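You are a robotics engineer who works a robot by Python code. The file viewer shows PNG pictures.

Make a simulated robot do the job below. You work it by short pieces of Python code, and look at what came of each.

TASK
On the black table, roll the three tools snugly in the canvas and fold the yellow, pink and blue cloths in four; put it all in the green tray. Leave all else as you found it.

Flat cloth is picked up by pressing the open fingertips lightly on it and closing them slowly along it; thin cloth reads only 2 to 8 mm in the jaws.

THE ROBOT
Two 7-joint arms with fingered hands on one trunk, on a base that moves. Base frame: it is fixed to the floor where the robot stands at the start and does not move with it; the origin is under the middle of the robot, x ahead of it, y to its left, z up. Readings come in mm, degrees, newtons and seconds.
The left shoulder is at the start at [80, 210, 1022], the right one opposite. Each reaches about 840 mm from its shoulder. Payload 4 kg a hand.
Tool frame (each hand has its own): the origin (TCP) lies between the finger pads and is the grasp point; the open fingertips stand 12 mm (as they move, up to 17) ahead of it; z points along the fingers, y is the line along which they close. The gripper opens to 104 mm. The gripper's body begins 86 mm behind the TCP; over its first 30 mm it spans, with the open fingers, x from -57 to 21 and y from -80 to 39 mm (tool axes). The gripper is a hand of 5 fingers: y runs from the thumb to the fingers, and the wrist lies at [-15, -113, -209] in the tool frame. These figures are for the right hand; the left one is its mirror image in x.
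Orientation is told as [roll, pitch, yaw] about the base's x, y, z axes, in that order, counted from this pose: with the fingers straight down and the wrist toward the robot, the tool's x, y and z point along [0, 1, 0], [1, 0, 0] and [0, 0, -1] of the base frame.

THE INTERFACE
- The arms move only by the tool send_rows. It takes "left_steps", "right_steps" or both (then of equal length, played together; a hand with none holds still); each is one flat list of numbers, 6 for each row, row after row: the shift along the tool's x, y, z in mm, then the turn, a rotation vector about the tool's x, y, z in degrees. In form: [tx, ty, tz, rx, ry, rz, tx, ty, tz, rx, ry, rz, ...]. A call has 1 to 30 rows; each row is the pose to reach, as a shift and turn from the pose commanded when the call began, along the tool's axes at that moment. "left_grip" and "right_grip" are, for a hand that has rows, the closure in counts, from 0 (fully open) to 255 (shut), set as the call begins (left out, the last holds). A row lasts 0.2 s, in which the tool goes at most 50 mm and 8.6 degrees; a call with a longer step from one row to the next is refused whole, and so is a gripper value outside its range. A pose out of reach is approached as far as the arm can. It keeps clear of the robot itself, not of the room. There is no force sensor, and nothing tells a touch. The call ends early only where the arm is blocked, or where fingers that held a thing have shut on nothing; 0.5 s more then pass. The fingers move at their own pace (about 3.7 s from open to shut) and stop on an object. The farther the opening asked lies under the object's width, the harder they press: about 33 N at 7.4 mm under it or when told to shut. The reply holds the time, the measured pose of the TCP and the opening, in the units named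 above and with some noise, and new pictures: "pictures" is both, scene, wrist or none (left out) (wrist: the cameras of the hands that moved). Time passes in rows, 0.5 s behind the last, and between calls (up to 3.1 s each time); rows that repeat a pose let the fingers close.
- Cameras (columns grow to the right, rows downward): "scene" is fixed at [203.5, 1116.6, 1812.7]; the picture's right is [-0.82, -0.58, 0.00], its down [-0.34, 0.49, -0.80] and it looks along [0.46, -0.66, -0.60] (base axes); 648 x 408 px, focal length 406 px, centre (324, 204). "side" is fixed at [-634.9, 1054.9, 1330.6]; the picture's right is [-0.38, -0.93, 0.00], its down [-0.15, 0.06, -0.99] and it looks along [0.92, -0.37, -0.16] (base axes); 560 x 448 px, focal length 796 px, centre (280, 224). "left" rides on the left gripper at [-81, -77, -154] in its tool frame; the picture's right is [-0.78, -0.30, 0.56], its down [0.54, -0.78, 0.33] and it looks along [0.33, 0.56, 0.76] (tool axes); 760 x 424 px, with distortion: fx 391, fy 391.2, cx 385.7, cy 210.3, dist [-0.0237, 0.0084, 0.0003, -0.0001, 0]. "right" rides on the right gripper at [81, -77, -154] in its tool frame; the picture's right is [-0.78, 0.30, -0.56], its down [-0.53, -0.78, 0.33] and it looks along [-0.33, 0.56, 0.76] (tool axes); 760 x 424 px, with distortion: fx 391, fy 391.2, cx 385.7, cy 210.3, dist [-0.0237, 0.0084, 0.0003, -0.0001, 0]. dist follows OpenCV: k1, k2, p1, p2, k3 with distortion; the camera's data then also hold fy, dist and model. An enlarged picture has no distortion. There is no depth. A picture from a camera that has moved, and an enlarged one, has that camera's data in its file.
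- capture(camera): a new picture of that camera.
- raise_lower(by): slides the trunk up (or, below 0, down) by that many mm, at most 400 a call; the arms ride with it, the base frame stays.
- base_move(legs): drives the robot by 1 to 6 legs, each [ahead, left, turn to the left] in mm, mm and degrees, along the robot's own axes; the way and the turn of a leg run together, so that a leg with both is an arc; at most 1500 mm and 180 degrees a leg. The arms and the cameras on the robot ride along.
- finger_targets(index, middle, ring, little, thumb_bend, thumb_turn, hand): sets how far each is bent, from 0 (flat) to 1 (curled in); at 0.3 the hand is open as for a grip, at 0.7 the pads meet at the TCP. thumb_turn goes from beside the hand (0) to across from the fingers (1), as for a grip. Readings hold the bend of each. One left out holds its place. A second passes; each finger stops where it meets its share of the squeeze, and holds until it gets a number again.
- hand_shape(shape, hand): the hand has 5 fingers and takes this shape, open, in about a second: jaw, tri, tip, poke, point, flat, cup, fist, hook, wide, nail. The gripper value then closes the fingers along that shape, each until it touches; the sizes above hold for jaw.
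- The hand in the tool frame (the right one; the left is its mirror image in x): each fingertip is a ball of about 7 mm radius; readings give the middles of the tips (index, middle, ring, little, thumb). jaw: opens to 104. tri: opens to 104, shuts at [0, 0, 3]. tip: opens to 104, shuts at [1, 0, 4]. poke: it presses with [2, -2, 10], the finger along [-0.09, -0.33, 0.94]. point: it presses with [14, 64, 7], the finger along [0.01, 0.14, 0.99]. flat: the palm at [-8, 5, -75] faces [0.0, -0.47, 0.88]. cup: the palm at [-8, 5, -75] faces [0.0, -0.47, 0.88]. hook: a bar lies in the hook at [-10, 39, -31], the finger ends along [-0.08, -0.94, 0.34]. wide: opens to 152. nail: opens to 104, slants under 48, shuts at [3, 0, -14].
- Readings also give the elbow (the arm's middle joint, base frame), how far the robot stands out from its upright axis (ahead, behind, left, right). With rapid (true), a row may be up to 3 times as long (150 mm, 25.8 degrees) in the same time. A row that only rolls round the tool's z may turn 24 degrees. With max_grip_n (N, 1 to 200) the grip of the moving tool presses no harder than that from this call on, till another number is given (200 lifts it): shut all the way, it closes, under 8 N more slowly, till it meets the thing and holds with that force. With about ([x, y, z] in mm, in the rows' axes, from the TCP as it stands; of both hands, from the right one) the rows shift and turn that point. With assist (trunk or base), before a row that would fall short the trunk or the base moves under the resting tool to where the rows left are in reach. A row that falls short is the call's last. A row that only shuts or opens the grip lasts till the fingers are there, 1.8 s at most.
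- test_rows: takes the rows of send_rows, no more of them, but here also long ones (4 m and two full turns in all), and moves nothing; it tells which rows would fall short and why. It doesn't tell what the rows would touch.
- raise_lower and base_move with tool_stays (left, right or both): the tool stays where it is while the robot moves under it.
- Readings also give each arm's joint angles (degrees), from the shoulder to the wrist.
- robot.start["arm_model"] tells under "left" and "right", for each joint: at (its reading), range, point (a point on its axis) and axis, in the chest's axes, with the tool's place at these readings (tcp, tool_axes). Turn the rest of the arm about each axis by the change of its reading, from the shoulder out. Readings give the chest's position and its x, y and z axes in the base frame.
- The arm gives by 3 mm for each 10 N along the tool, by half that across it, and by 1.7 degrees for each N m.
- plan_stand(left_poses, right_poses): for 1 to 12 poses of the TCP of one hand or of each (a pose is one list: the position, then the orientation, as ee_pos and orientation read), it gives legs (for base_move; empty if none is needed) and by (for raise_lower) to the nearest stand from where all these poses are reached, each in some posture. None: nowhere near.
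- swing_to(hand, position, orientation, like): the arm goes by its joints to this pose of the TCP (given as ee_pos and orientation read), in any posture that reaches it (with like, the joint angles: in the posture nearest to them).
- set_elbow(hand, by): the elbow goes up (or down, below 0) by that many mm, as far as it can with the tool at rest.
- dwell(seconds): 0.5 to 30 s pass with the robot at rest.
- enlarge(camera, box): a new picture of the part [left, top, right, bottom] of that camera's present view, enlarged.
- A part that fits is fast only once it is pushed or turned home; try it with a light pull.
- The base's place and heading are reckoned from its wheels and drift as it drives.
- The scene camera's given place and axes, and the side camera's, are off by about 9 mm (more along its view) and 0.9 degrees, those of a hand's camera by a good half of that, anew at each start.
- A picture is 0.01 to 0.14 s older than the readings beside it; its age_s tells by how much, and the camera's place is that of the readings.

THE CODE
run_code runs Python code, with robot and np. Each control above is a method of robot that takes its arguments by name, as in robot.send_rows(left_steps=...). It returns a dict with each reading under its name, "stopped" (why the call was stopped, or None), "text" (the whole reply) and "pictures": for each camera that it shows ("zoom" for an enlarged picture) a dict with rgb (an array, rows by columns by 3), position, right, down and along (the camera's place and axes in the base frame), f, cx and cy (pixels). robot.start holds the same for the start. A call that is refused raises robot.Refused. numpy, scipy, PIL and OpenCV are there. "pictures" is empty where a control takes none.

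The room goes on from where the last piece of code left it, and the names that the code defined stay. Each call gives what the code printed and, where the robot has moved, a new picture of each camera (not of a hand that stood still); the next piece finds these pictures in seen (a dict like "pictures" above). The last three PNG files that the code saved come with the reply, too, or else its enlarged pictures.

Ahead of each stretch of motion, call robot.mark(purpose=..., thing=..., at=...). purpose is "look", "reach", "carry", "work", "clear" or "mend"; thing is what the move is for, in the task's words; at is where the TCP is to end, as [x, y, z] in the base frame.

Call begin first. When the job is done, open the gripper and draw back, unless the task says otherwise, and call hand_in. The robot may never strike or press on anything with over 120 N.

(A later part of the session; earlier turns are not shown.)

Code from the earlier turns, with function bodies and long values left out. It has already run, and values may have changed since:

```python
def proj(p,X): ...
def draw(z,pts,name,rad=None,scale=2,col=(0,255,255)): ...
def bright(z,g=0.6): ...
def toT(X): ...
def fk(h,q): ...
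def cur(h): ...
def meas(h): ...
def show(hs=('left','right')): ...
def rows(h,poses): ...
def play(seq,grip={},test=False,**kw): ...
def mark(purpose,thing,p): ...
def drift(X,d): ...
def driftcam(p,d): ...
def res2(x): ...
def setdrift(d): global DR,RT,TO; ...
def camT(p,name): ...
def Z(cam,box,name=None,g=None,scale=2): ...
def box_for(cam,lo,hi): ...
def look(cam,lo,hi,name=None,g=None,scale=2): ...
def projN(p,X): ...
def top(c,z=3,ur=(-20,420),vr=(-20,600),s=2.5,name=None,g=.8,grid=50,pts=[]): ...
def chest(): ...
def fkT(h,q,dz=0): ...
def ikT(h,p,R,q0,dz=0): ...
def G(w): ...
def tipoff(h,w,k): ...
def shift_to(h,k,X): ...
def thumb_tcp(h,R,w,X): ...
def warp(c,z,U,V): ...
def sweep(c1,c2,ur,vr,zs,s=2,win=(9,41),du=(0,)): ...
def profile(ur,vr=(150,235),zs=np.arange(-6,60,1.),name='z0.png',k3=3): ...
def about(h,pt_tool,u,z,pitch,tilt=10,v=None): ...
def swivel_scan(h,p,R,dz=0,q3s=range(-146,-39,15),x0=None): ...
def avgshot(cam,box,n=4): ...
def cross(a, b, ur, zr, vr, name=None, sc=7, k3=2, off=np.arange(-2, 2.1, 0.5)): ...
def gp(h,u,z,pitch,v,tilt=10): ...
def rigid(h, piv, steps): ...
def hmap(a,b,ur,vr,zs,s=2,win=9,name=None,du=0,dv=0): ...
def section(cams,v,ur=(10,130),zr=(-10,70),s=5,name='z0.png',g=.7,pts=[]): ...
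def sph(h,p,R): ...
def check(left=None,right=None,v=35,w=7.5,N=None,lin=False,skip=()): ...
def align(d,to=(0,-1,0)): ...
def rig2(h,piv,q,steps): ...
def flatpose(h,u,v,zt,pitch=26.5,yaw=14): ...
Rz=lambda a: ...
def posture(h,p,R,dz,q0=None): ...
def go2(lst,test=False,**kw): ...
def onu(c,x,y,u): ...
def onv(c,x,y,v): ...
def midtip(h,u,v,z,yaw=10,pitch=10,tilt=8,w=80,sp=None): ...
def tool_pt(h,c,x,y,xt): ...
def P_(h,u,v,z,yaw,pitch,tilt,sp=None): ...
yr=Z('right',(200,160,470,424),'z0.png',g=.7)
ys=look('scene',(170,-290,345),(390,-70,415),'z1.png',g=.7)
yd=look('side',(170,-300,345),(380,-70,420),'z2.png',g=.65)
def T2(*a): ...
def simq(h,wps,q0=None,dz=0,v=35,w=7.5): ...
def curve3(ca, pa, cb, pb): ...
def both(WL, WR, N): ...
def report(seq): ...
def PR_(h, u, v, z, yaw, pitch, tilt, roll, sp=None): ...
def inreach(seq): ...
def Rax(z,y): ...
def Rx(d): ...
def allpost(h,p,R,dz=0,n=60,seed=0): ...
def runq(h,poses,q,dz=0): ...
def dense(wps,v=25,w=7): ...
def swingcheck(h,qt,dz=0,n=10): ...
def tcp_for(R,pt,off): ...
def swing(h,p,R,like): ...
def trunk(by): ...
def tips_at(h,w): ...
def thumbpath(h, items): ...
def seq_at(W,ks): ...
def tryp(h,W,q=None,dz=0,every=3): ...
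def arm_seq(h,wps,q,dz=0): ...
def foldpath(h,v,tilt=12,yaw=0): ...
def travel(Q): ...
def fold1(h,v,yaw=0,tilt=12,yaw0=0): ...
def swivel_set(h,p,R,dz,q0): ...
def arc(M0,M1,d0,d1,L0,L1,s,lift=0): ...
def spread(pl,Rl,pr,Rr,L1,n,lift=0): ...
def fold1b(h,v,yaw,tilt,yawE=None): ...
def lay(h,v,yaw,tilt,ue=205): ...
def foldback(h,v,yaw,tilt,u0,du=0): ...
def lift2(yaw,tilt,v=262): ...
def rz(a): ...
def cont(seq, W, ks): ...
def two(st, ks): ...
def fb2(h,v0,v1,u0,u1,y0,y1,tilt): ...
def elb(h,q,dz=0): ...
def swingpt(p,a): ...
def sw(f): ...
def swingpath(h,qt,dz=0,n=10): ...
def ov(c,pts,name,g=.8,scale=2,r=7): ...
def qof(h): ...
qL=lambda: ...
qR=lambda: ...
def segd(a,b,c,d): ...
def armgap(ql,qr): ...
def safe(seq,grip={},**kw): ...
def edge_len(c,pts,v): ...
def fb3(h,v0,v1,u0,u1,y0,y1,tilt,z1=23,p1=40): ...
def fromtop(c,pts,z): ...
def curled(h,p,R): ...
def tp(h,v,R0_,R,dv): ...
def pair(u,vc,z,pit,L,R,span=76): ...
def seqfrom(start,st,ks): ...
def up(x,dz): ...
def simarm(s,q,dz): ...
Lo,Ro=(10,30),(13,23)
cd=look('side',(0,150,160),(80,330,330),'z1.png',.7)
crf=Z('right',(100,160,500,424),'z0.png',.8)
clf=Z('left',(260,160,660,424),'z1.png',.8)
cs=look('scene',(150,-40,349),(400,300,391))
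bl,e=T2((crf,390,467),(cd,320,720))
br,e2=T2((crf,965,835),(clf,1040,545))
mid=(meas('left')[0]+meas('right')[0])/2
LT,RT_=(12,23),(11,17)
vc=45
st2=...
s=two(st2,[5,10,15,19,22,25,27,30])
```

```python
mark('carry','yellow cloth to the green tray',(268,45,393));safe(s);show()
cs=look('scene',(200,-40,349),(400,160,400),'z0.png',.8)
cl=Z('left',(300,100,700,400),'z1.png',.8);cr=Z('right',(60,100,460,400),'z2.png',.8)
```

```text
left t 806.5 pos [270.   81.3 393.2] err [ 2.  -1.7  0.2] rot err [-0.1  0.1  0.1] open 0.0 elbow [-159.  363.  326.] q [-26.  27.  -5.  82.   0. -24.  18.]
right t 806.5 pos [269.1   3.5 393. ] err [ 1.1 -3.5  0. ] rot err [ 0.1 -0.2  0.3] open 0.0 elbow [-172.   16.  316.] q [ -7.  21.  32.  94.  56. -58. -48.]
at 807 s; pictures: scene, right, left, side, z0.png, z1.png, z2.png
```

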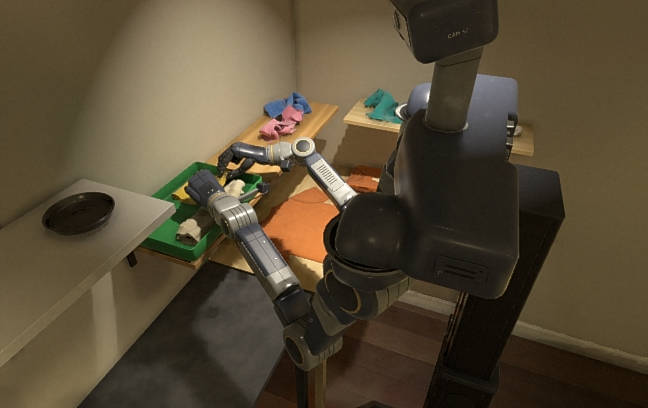

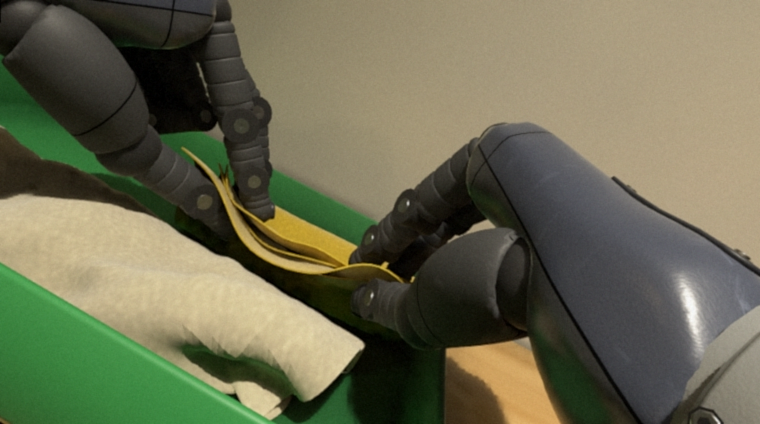

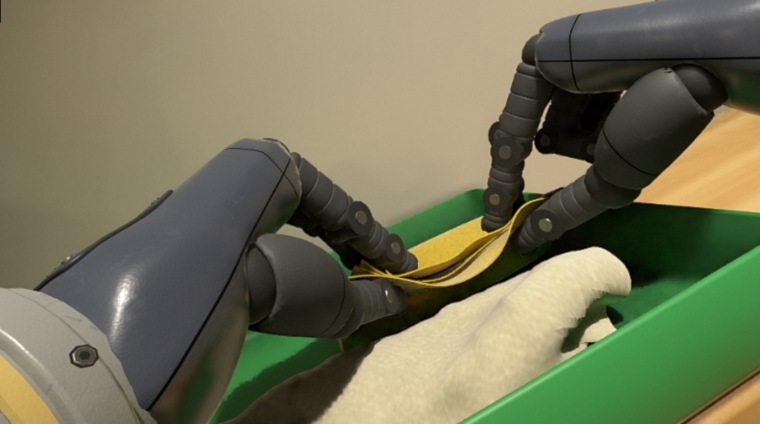

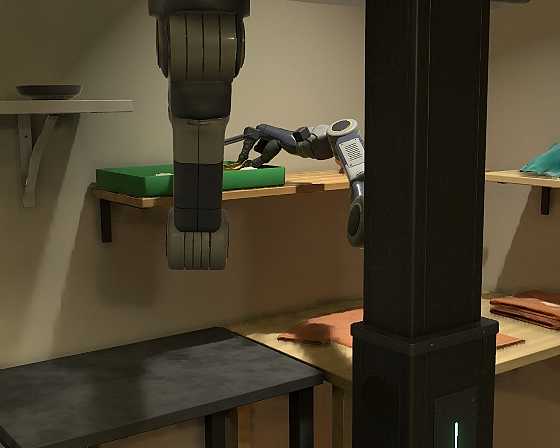

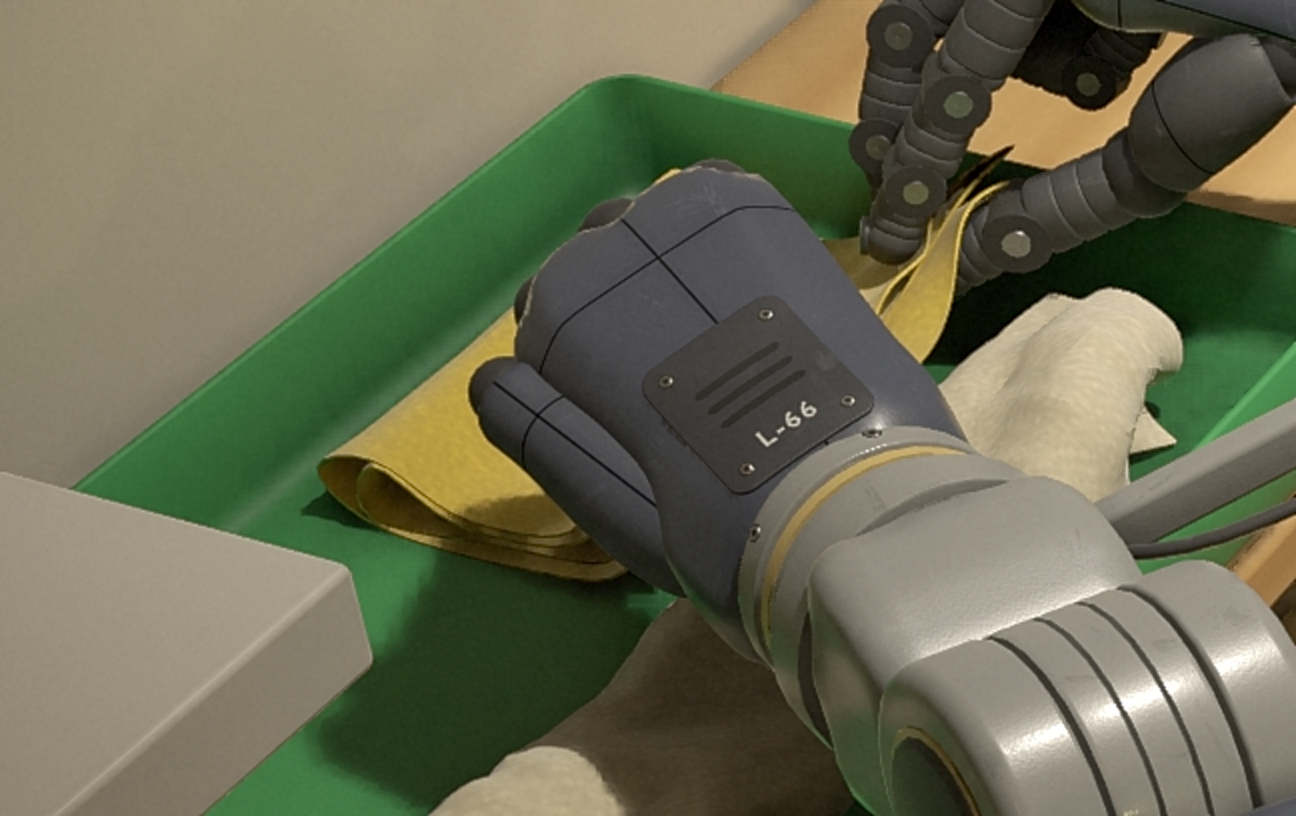

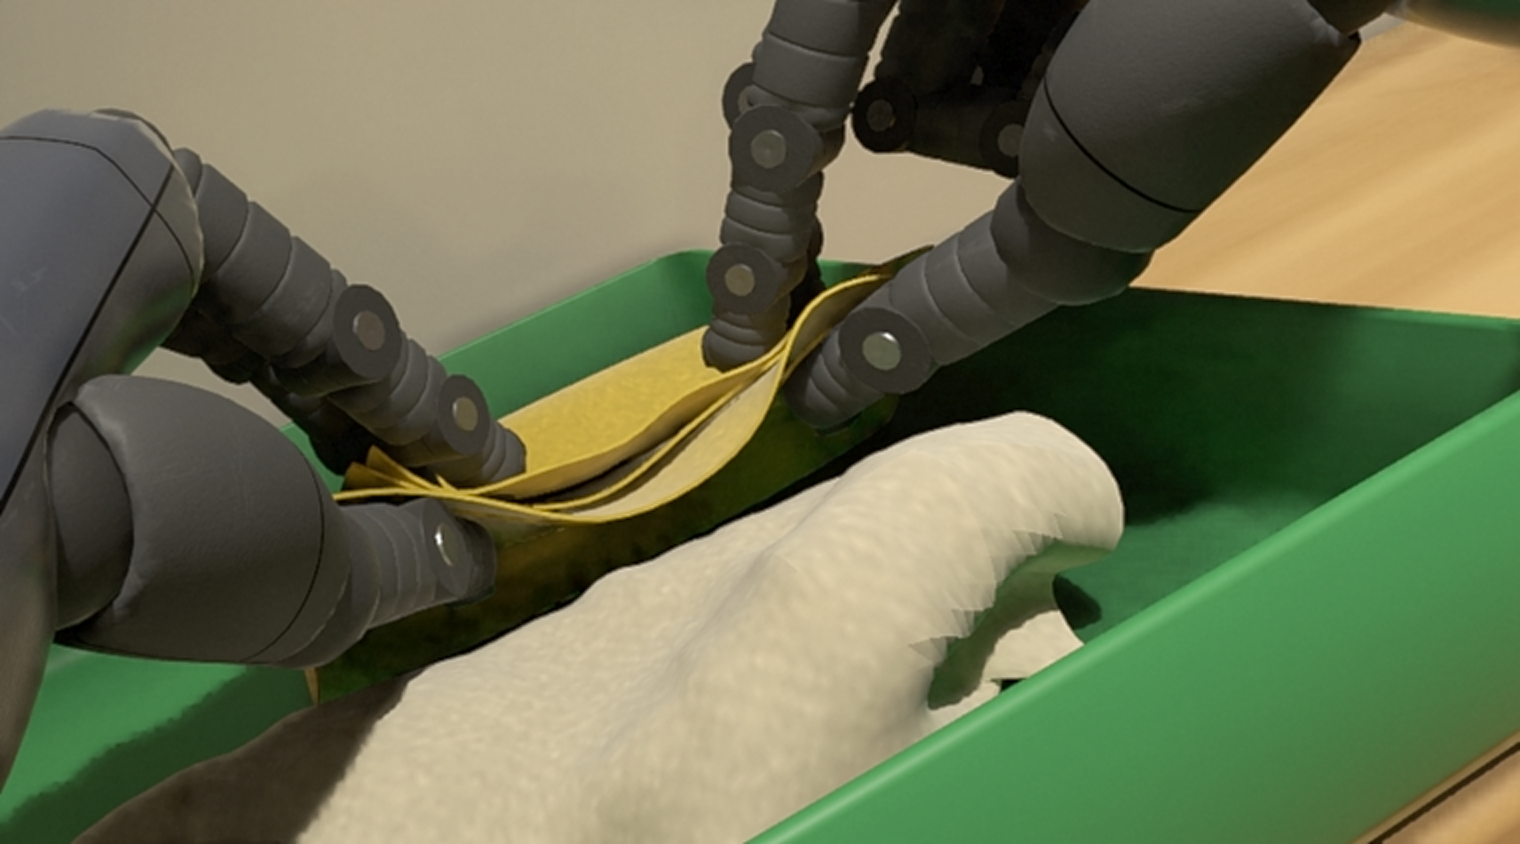

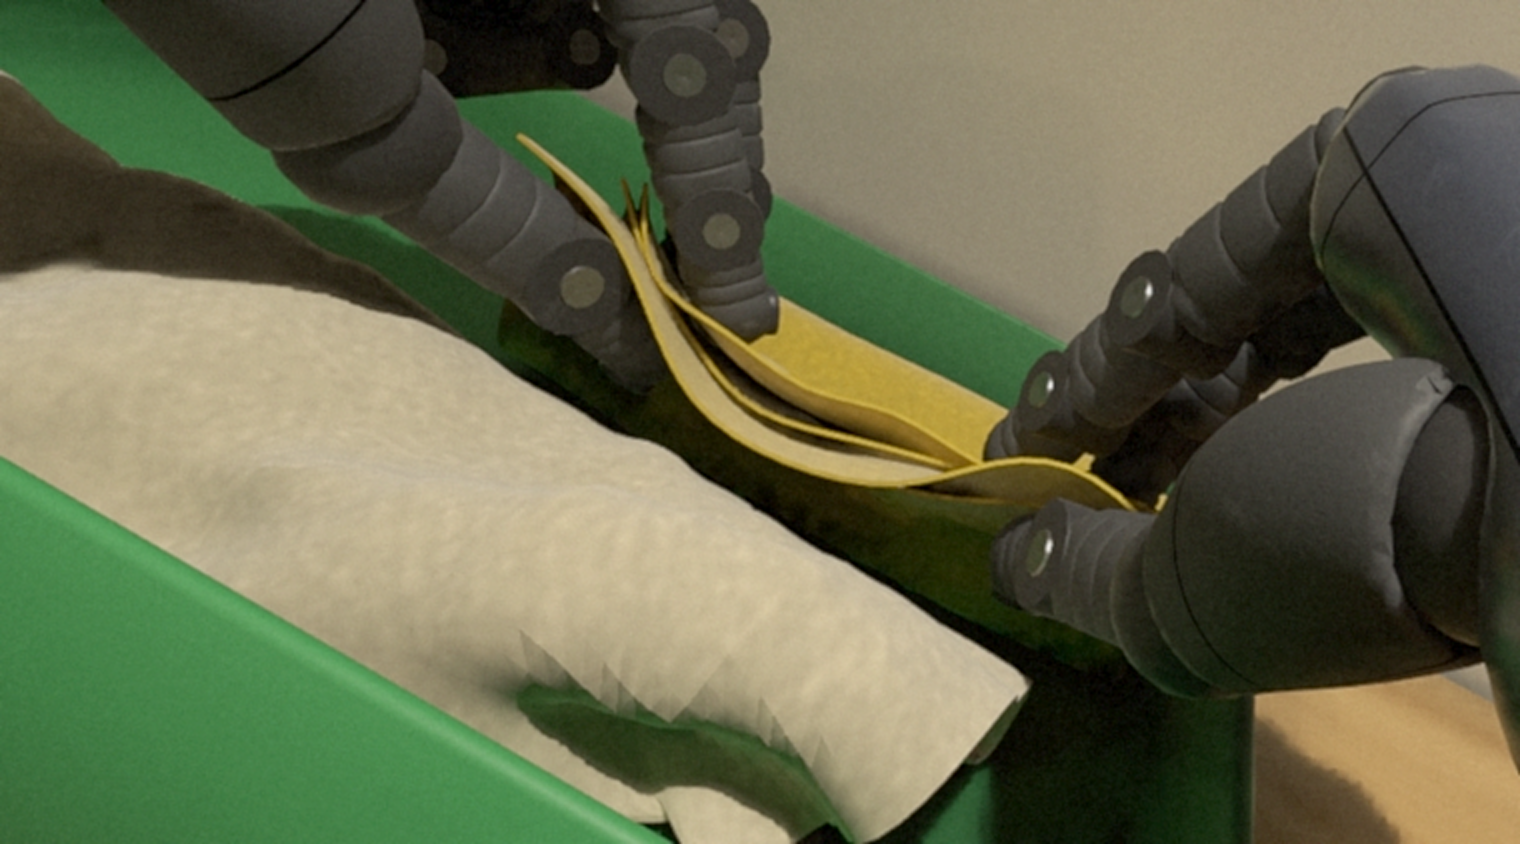

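```python
(pl,RL),(pr_,RR)=cur('left'),cur('right')
tl=pl+RL@tips_at('left',0)[2];tr=pr_+RR@tips_at('right',0)[2];print(tl,tr)
WL=thumbpath('left',[(tl+[-2,0,-2],RL,14),(tl+[-11,10,-1],RL,31),(tl+[-28,30,5],RL,42),(tl+[-52,48,18],RL,42)])
WR=thumbpath('right',[(tr+[-2,0,-1],RR,14),(tr+[-13,-3,2],RR,31),(tr+[-32,-10,10],RR,42),(tr+[-58,-18,22],RR,42)])
s=seq_at({'left':WL,'right':WR},[3,6,9,12]);report(s)
mark('clear','yellow cloth',WL[-1][0]);safe(s,{'left':G(42),'right':G(42)});show()
cs=look('scene',(200,-40,349),(400,160,400),'z0.png',.8)
cl=Z('left',(340,130,740,424),'z1.png',.8);cr=Z('right',(20,130,420,424),'z2.png',.8)
```

```text
[264.3  82.6 385.3] [264.4   7.2 385.3]
rows 12 span 74 136 {'hands': (49, 1, (12, 12)), 'lshelf': (25, 0, 11), 'ltray': (-14, 0, 11), 'rshelf': (26, 0, 11), 'rtray': (-13, 0, 11)}
left t 810.2 pos [231.3 128.  426.3] err [ 1.  -0.   0.2] rot err [-0.   0.2  0. ] open 42.8 elbow [-183.  386.  314.] q [-20.  21.  -7.  98.   7. -33.  12.]
right t 810.2 pos [225.  -10.7 430.2] err [ 0.7 -2.4  0.1] rot err [ 0.1 -0.1  0.2] open 43.2 elbow [-183.   11.  312.] q [ -4.  19.  33. 106.  55. -66. -40.]
at 810 s; pictures: scene, right, left, side, z0.png, z1.png, z2.png
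```

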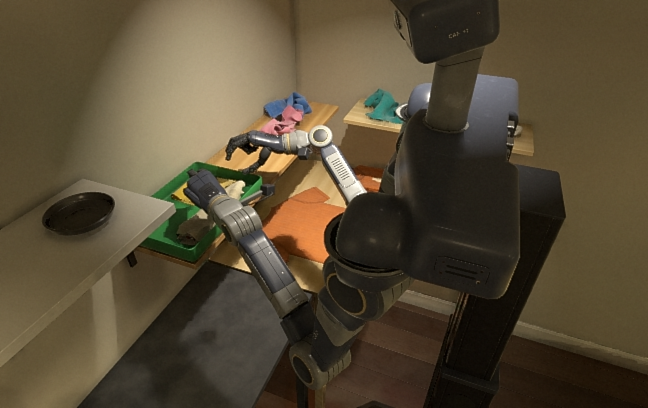

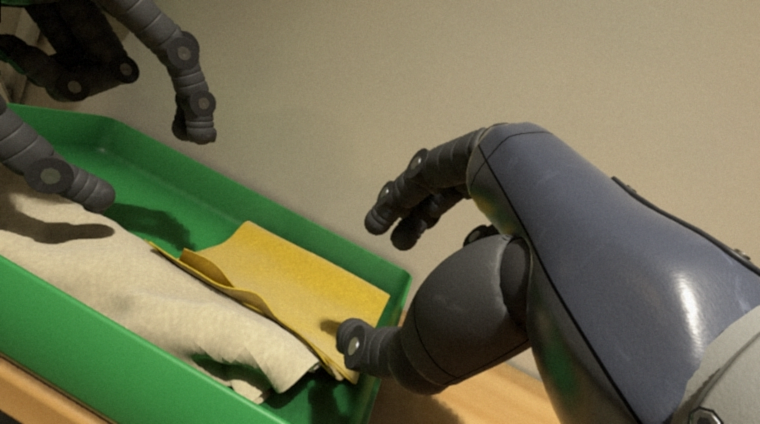

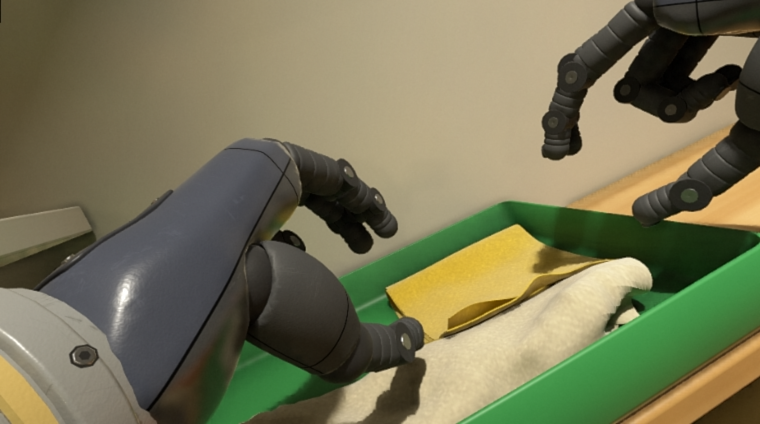

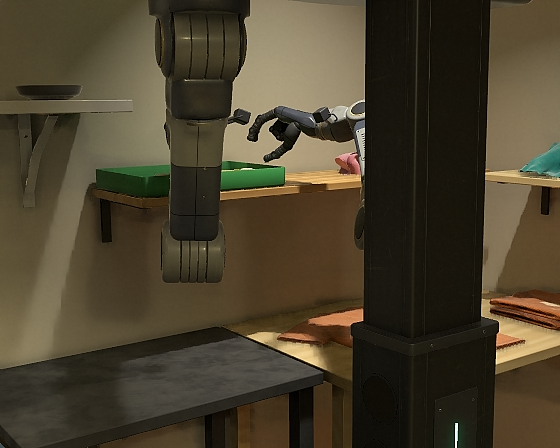

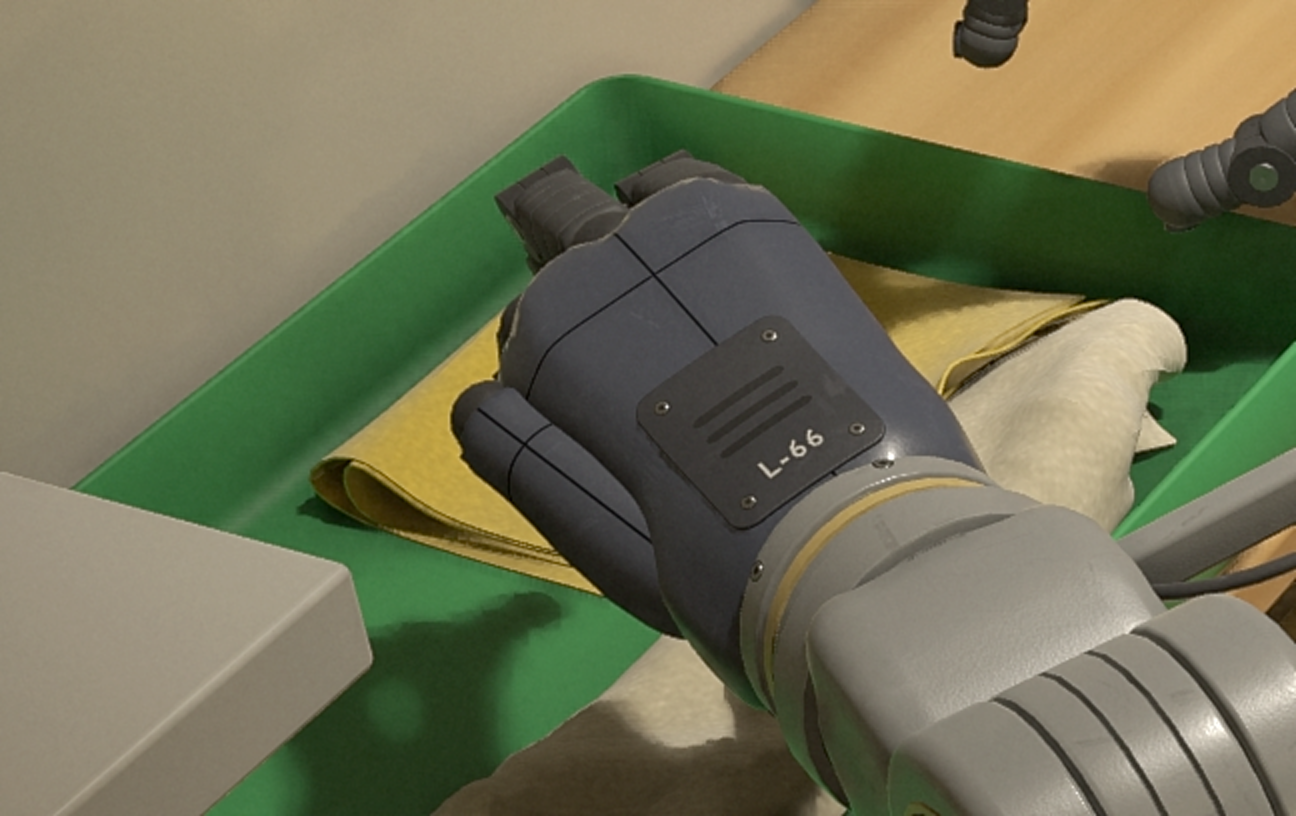

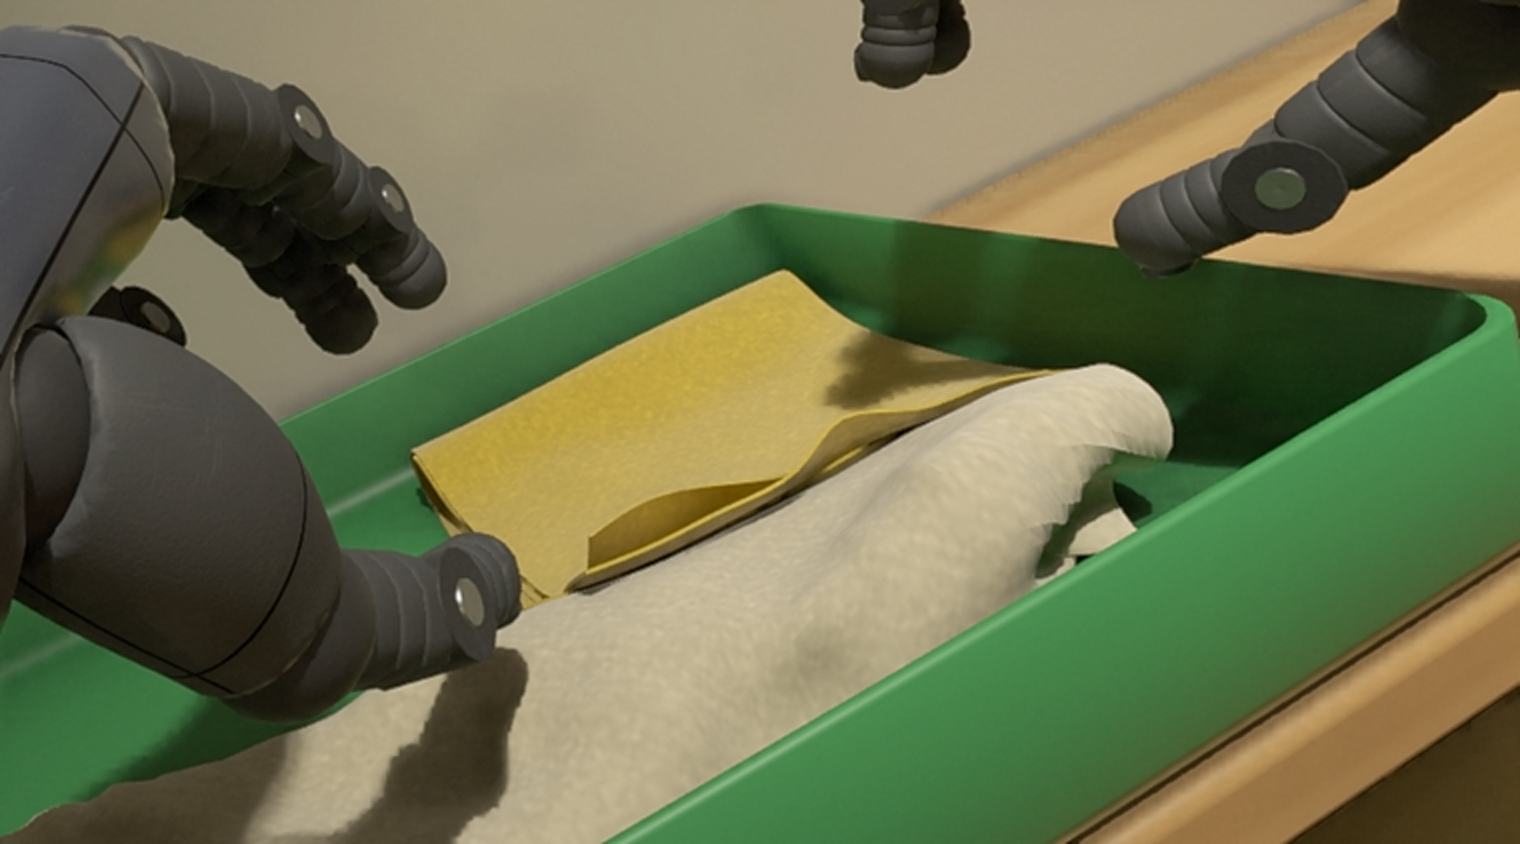

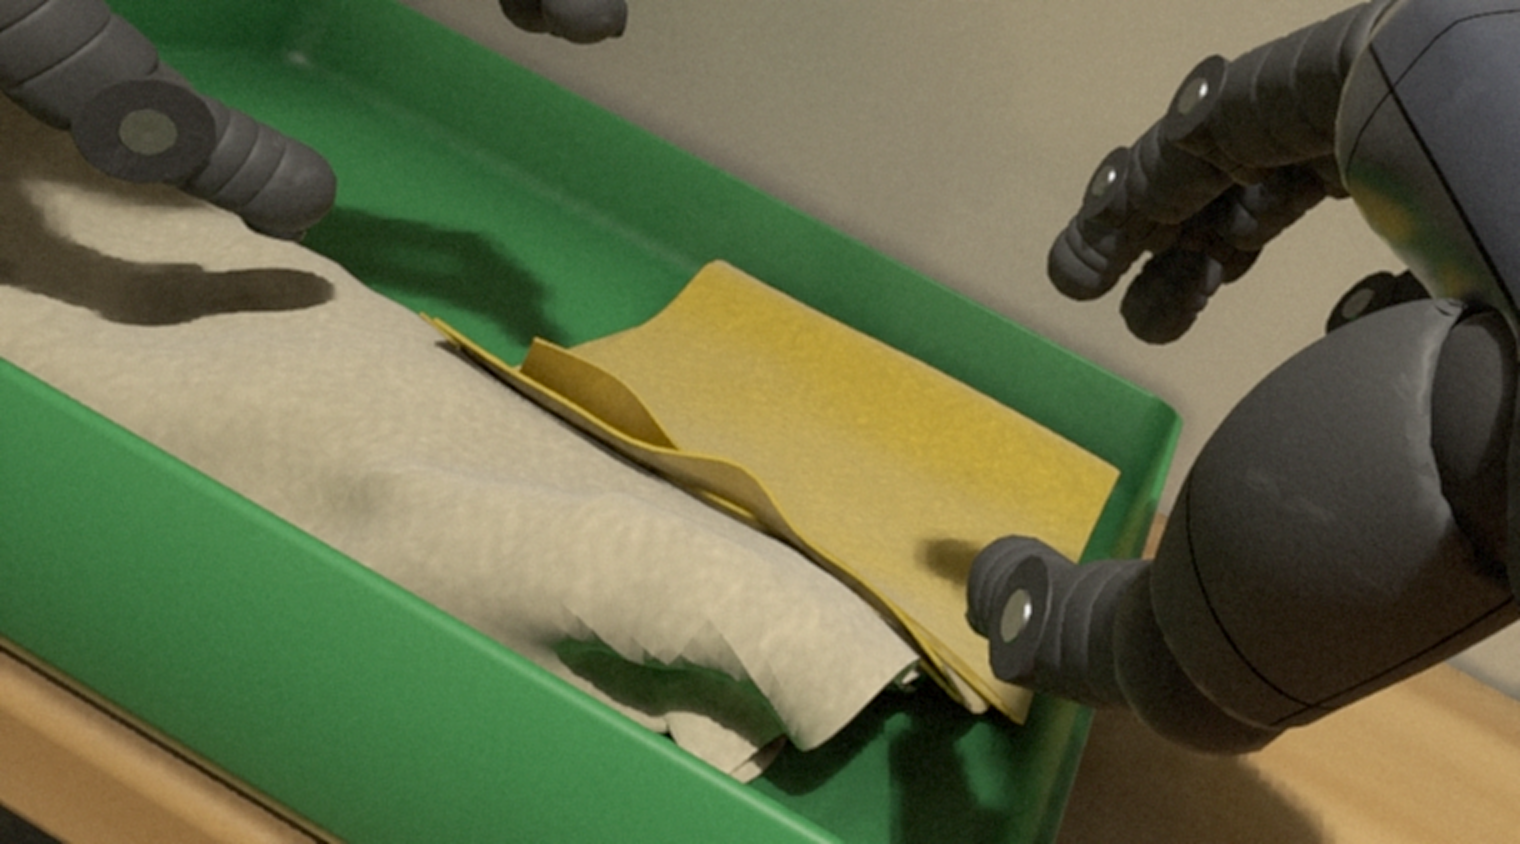

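```python
show(['left','right'])
```

```text
left t 810.2 pos [231.3 128.  426.3] err [ 1.  -0.   0.2] rot err [-0.   0.2  0. ] open 42.8 elbow [-183.  386.  314.] q [-20.  21.  -7.  98.   7. -33.  12.]
right t 810.2 pos [225.  -10.7 430.2] err [ 0.7 -2.4  0.1] rot err [ 0.1 -0.1  0.2] open 43.2 elbow [-183.   11.  312.] q [ -4.  19.  33. 106.  55. -66. -40.]
at 810 s; pictures: none, as the robot has not moved
```

```python
cs=look('scene',(160,-640,349),(400,-230,430),'z0.png',0.9)
cd=look('side',(160,-640,349),(400,-230,430),'z1.png',0.9)
cr=Z('right',[0,0,760,424],'z2.png',0.9)
print(cs['position'],cd['position'],cr['position'])
```

```text
[-339.6  801.7 1010.8] [-1166.2   932.4   527.6] [ 47.7 -16.8 491.6]
at 810 s; pictures: z0.png, z1.png, z2.png
```

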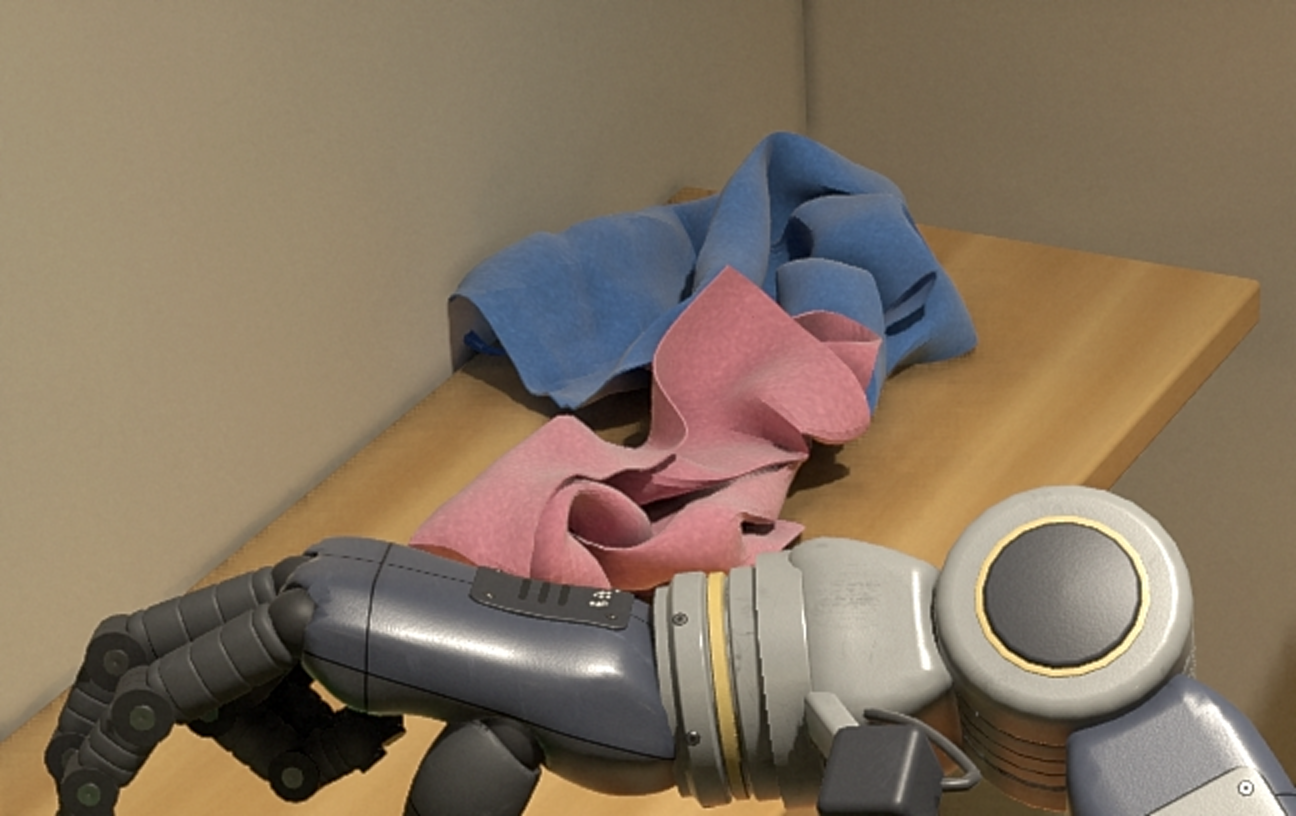

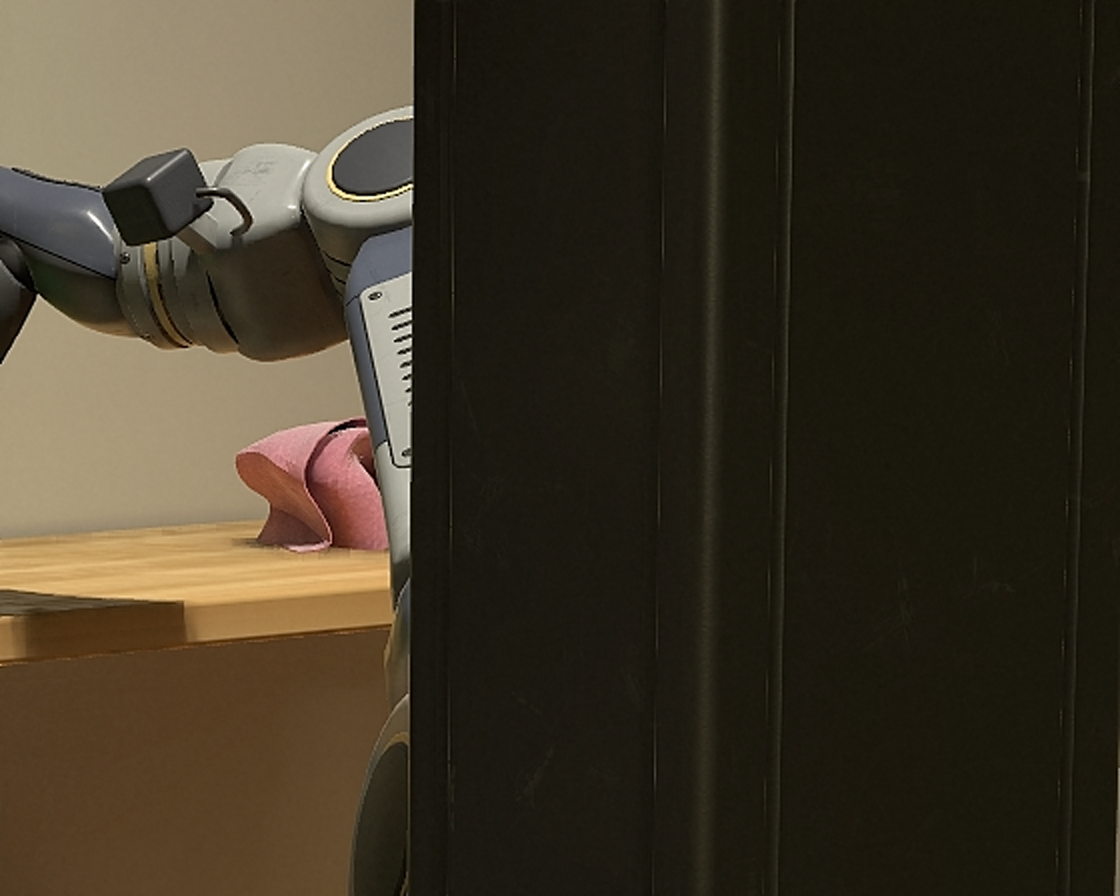

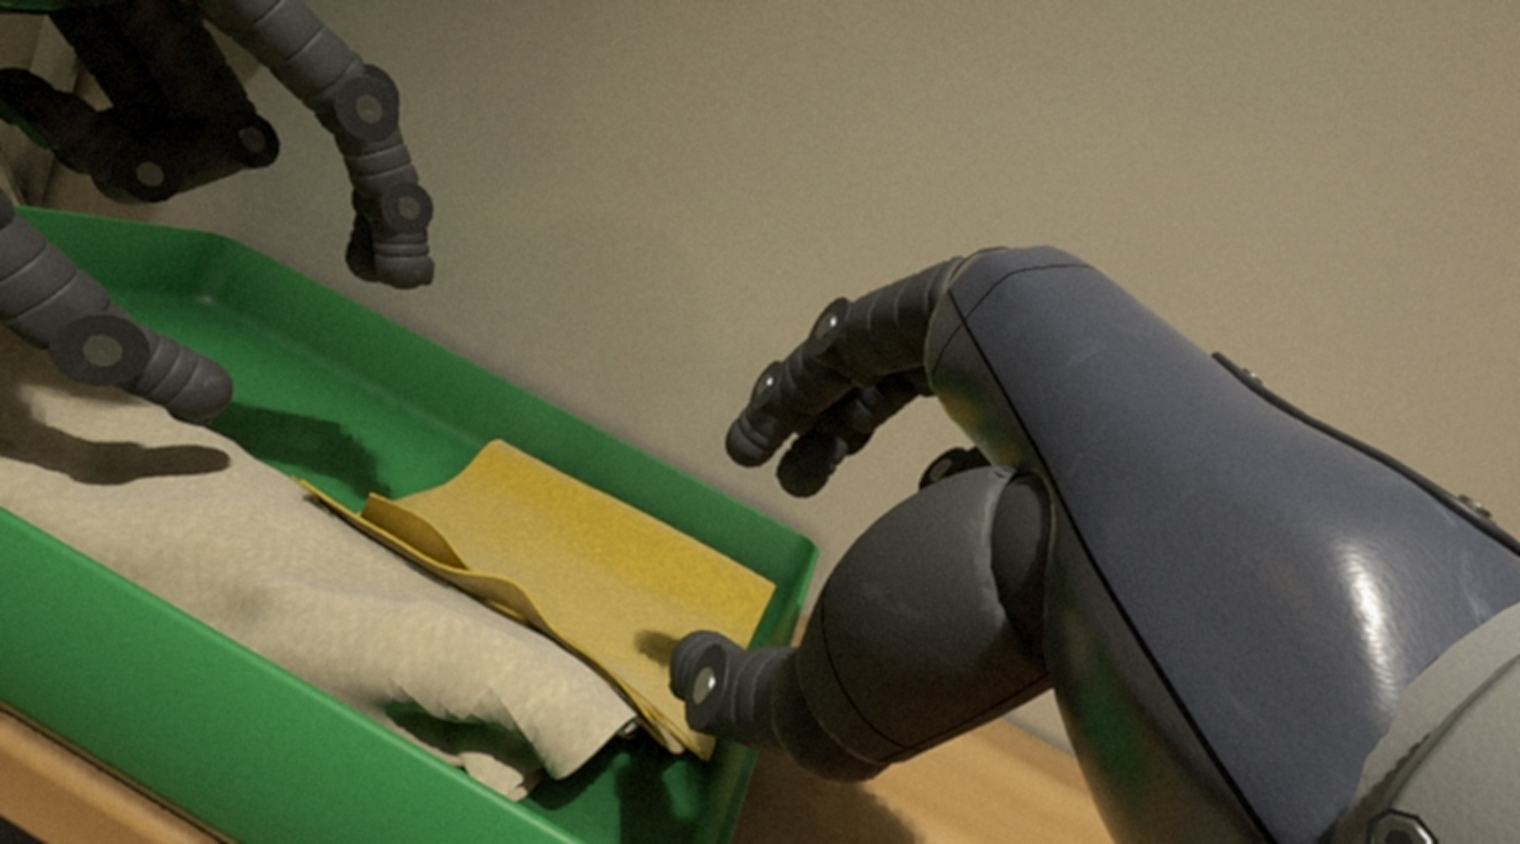

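```python
import linecache
def ppm(c,X):
    try:
        x,y=proj(c,np.array(X,float))[:2]
    except Exception as e: return None
    H,W=c['rgb'].shape[:2]
    d=np.array(X)-c['position']
    if 0<x<W and 0<y<H and d@c['along']>0: return round(c['f']/np.linalg.norm(d),2),int(x),int(y),c['position'].round()
for k,v in list(globals().items()):
    if isinstance(v,dict) and 'rgb' in v and 'position' in v:
        try:
            r=ppm(v,(290,-370,365))
            if r: print(k,r)
        except Exception as e: pass
print(toT(np.zeros(3)))
```

```text
SC (np.float64(0.2), 493, 290, array([ 204., 1117., 1813.]))
HR (np.float64(0.72), 155, 396, array([ 267., -195., 1115.]))
SCc (np.float64(0.2), 487, 291, array([ 202., 1119., 1815.]))
cs (np.float64(1.47), 296, 251, array([-340.,  802., 1011.]))
cd (np.float64(1.2), 215, 249, array([-1166.,   932.,   528.]))
cy (np.float64(1.54), 468, 73, array([-340.,  802., 1011.]))
yr (np.float64(1.43), 713, 278, array([150., -57., 627.]))
yd (np.float64(1.67), 508, 229, array([-1166.,   932.,   528.]))
ys (np.float64(1.75), 497, 57, array([-340.,  802., 1011.]))
y3 (np.float64(0.74), 548, 3, array([-1166.,   932.,   528.]))
y1b (np.float64(1.34), 606, 46, array([277.,  31., 571.]))
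[-794.5 -225.7 -800. ]
at 810 s; pictures: none, as the robot has not moved
```

```python
draw(bright(yr,.8),[],'z0.png',scale=2);draw(bright(ys,.8),[],'z1.png',scale=2);draw(bright(yd,.8),[],'z2.png',scale=2)
```

```text
at 810 s; pictures: z0.png, z1.png, z2.png
```

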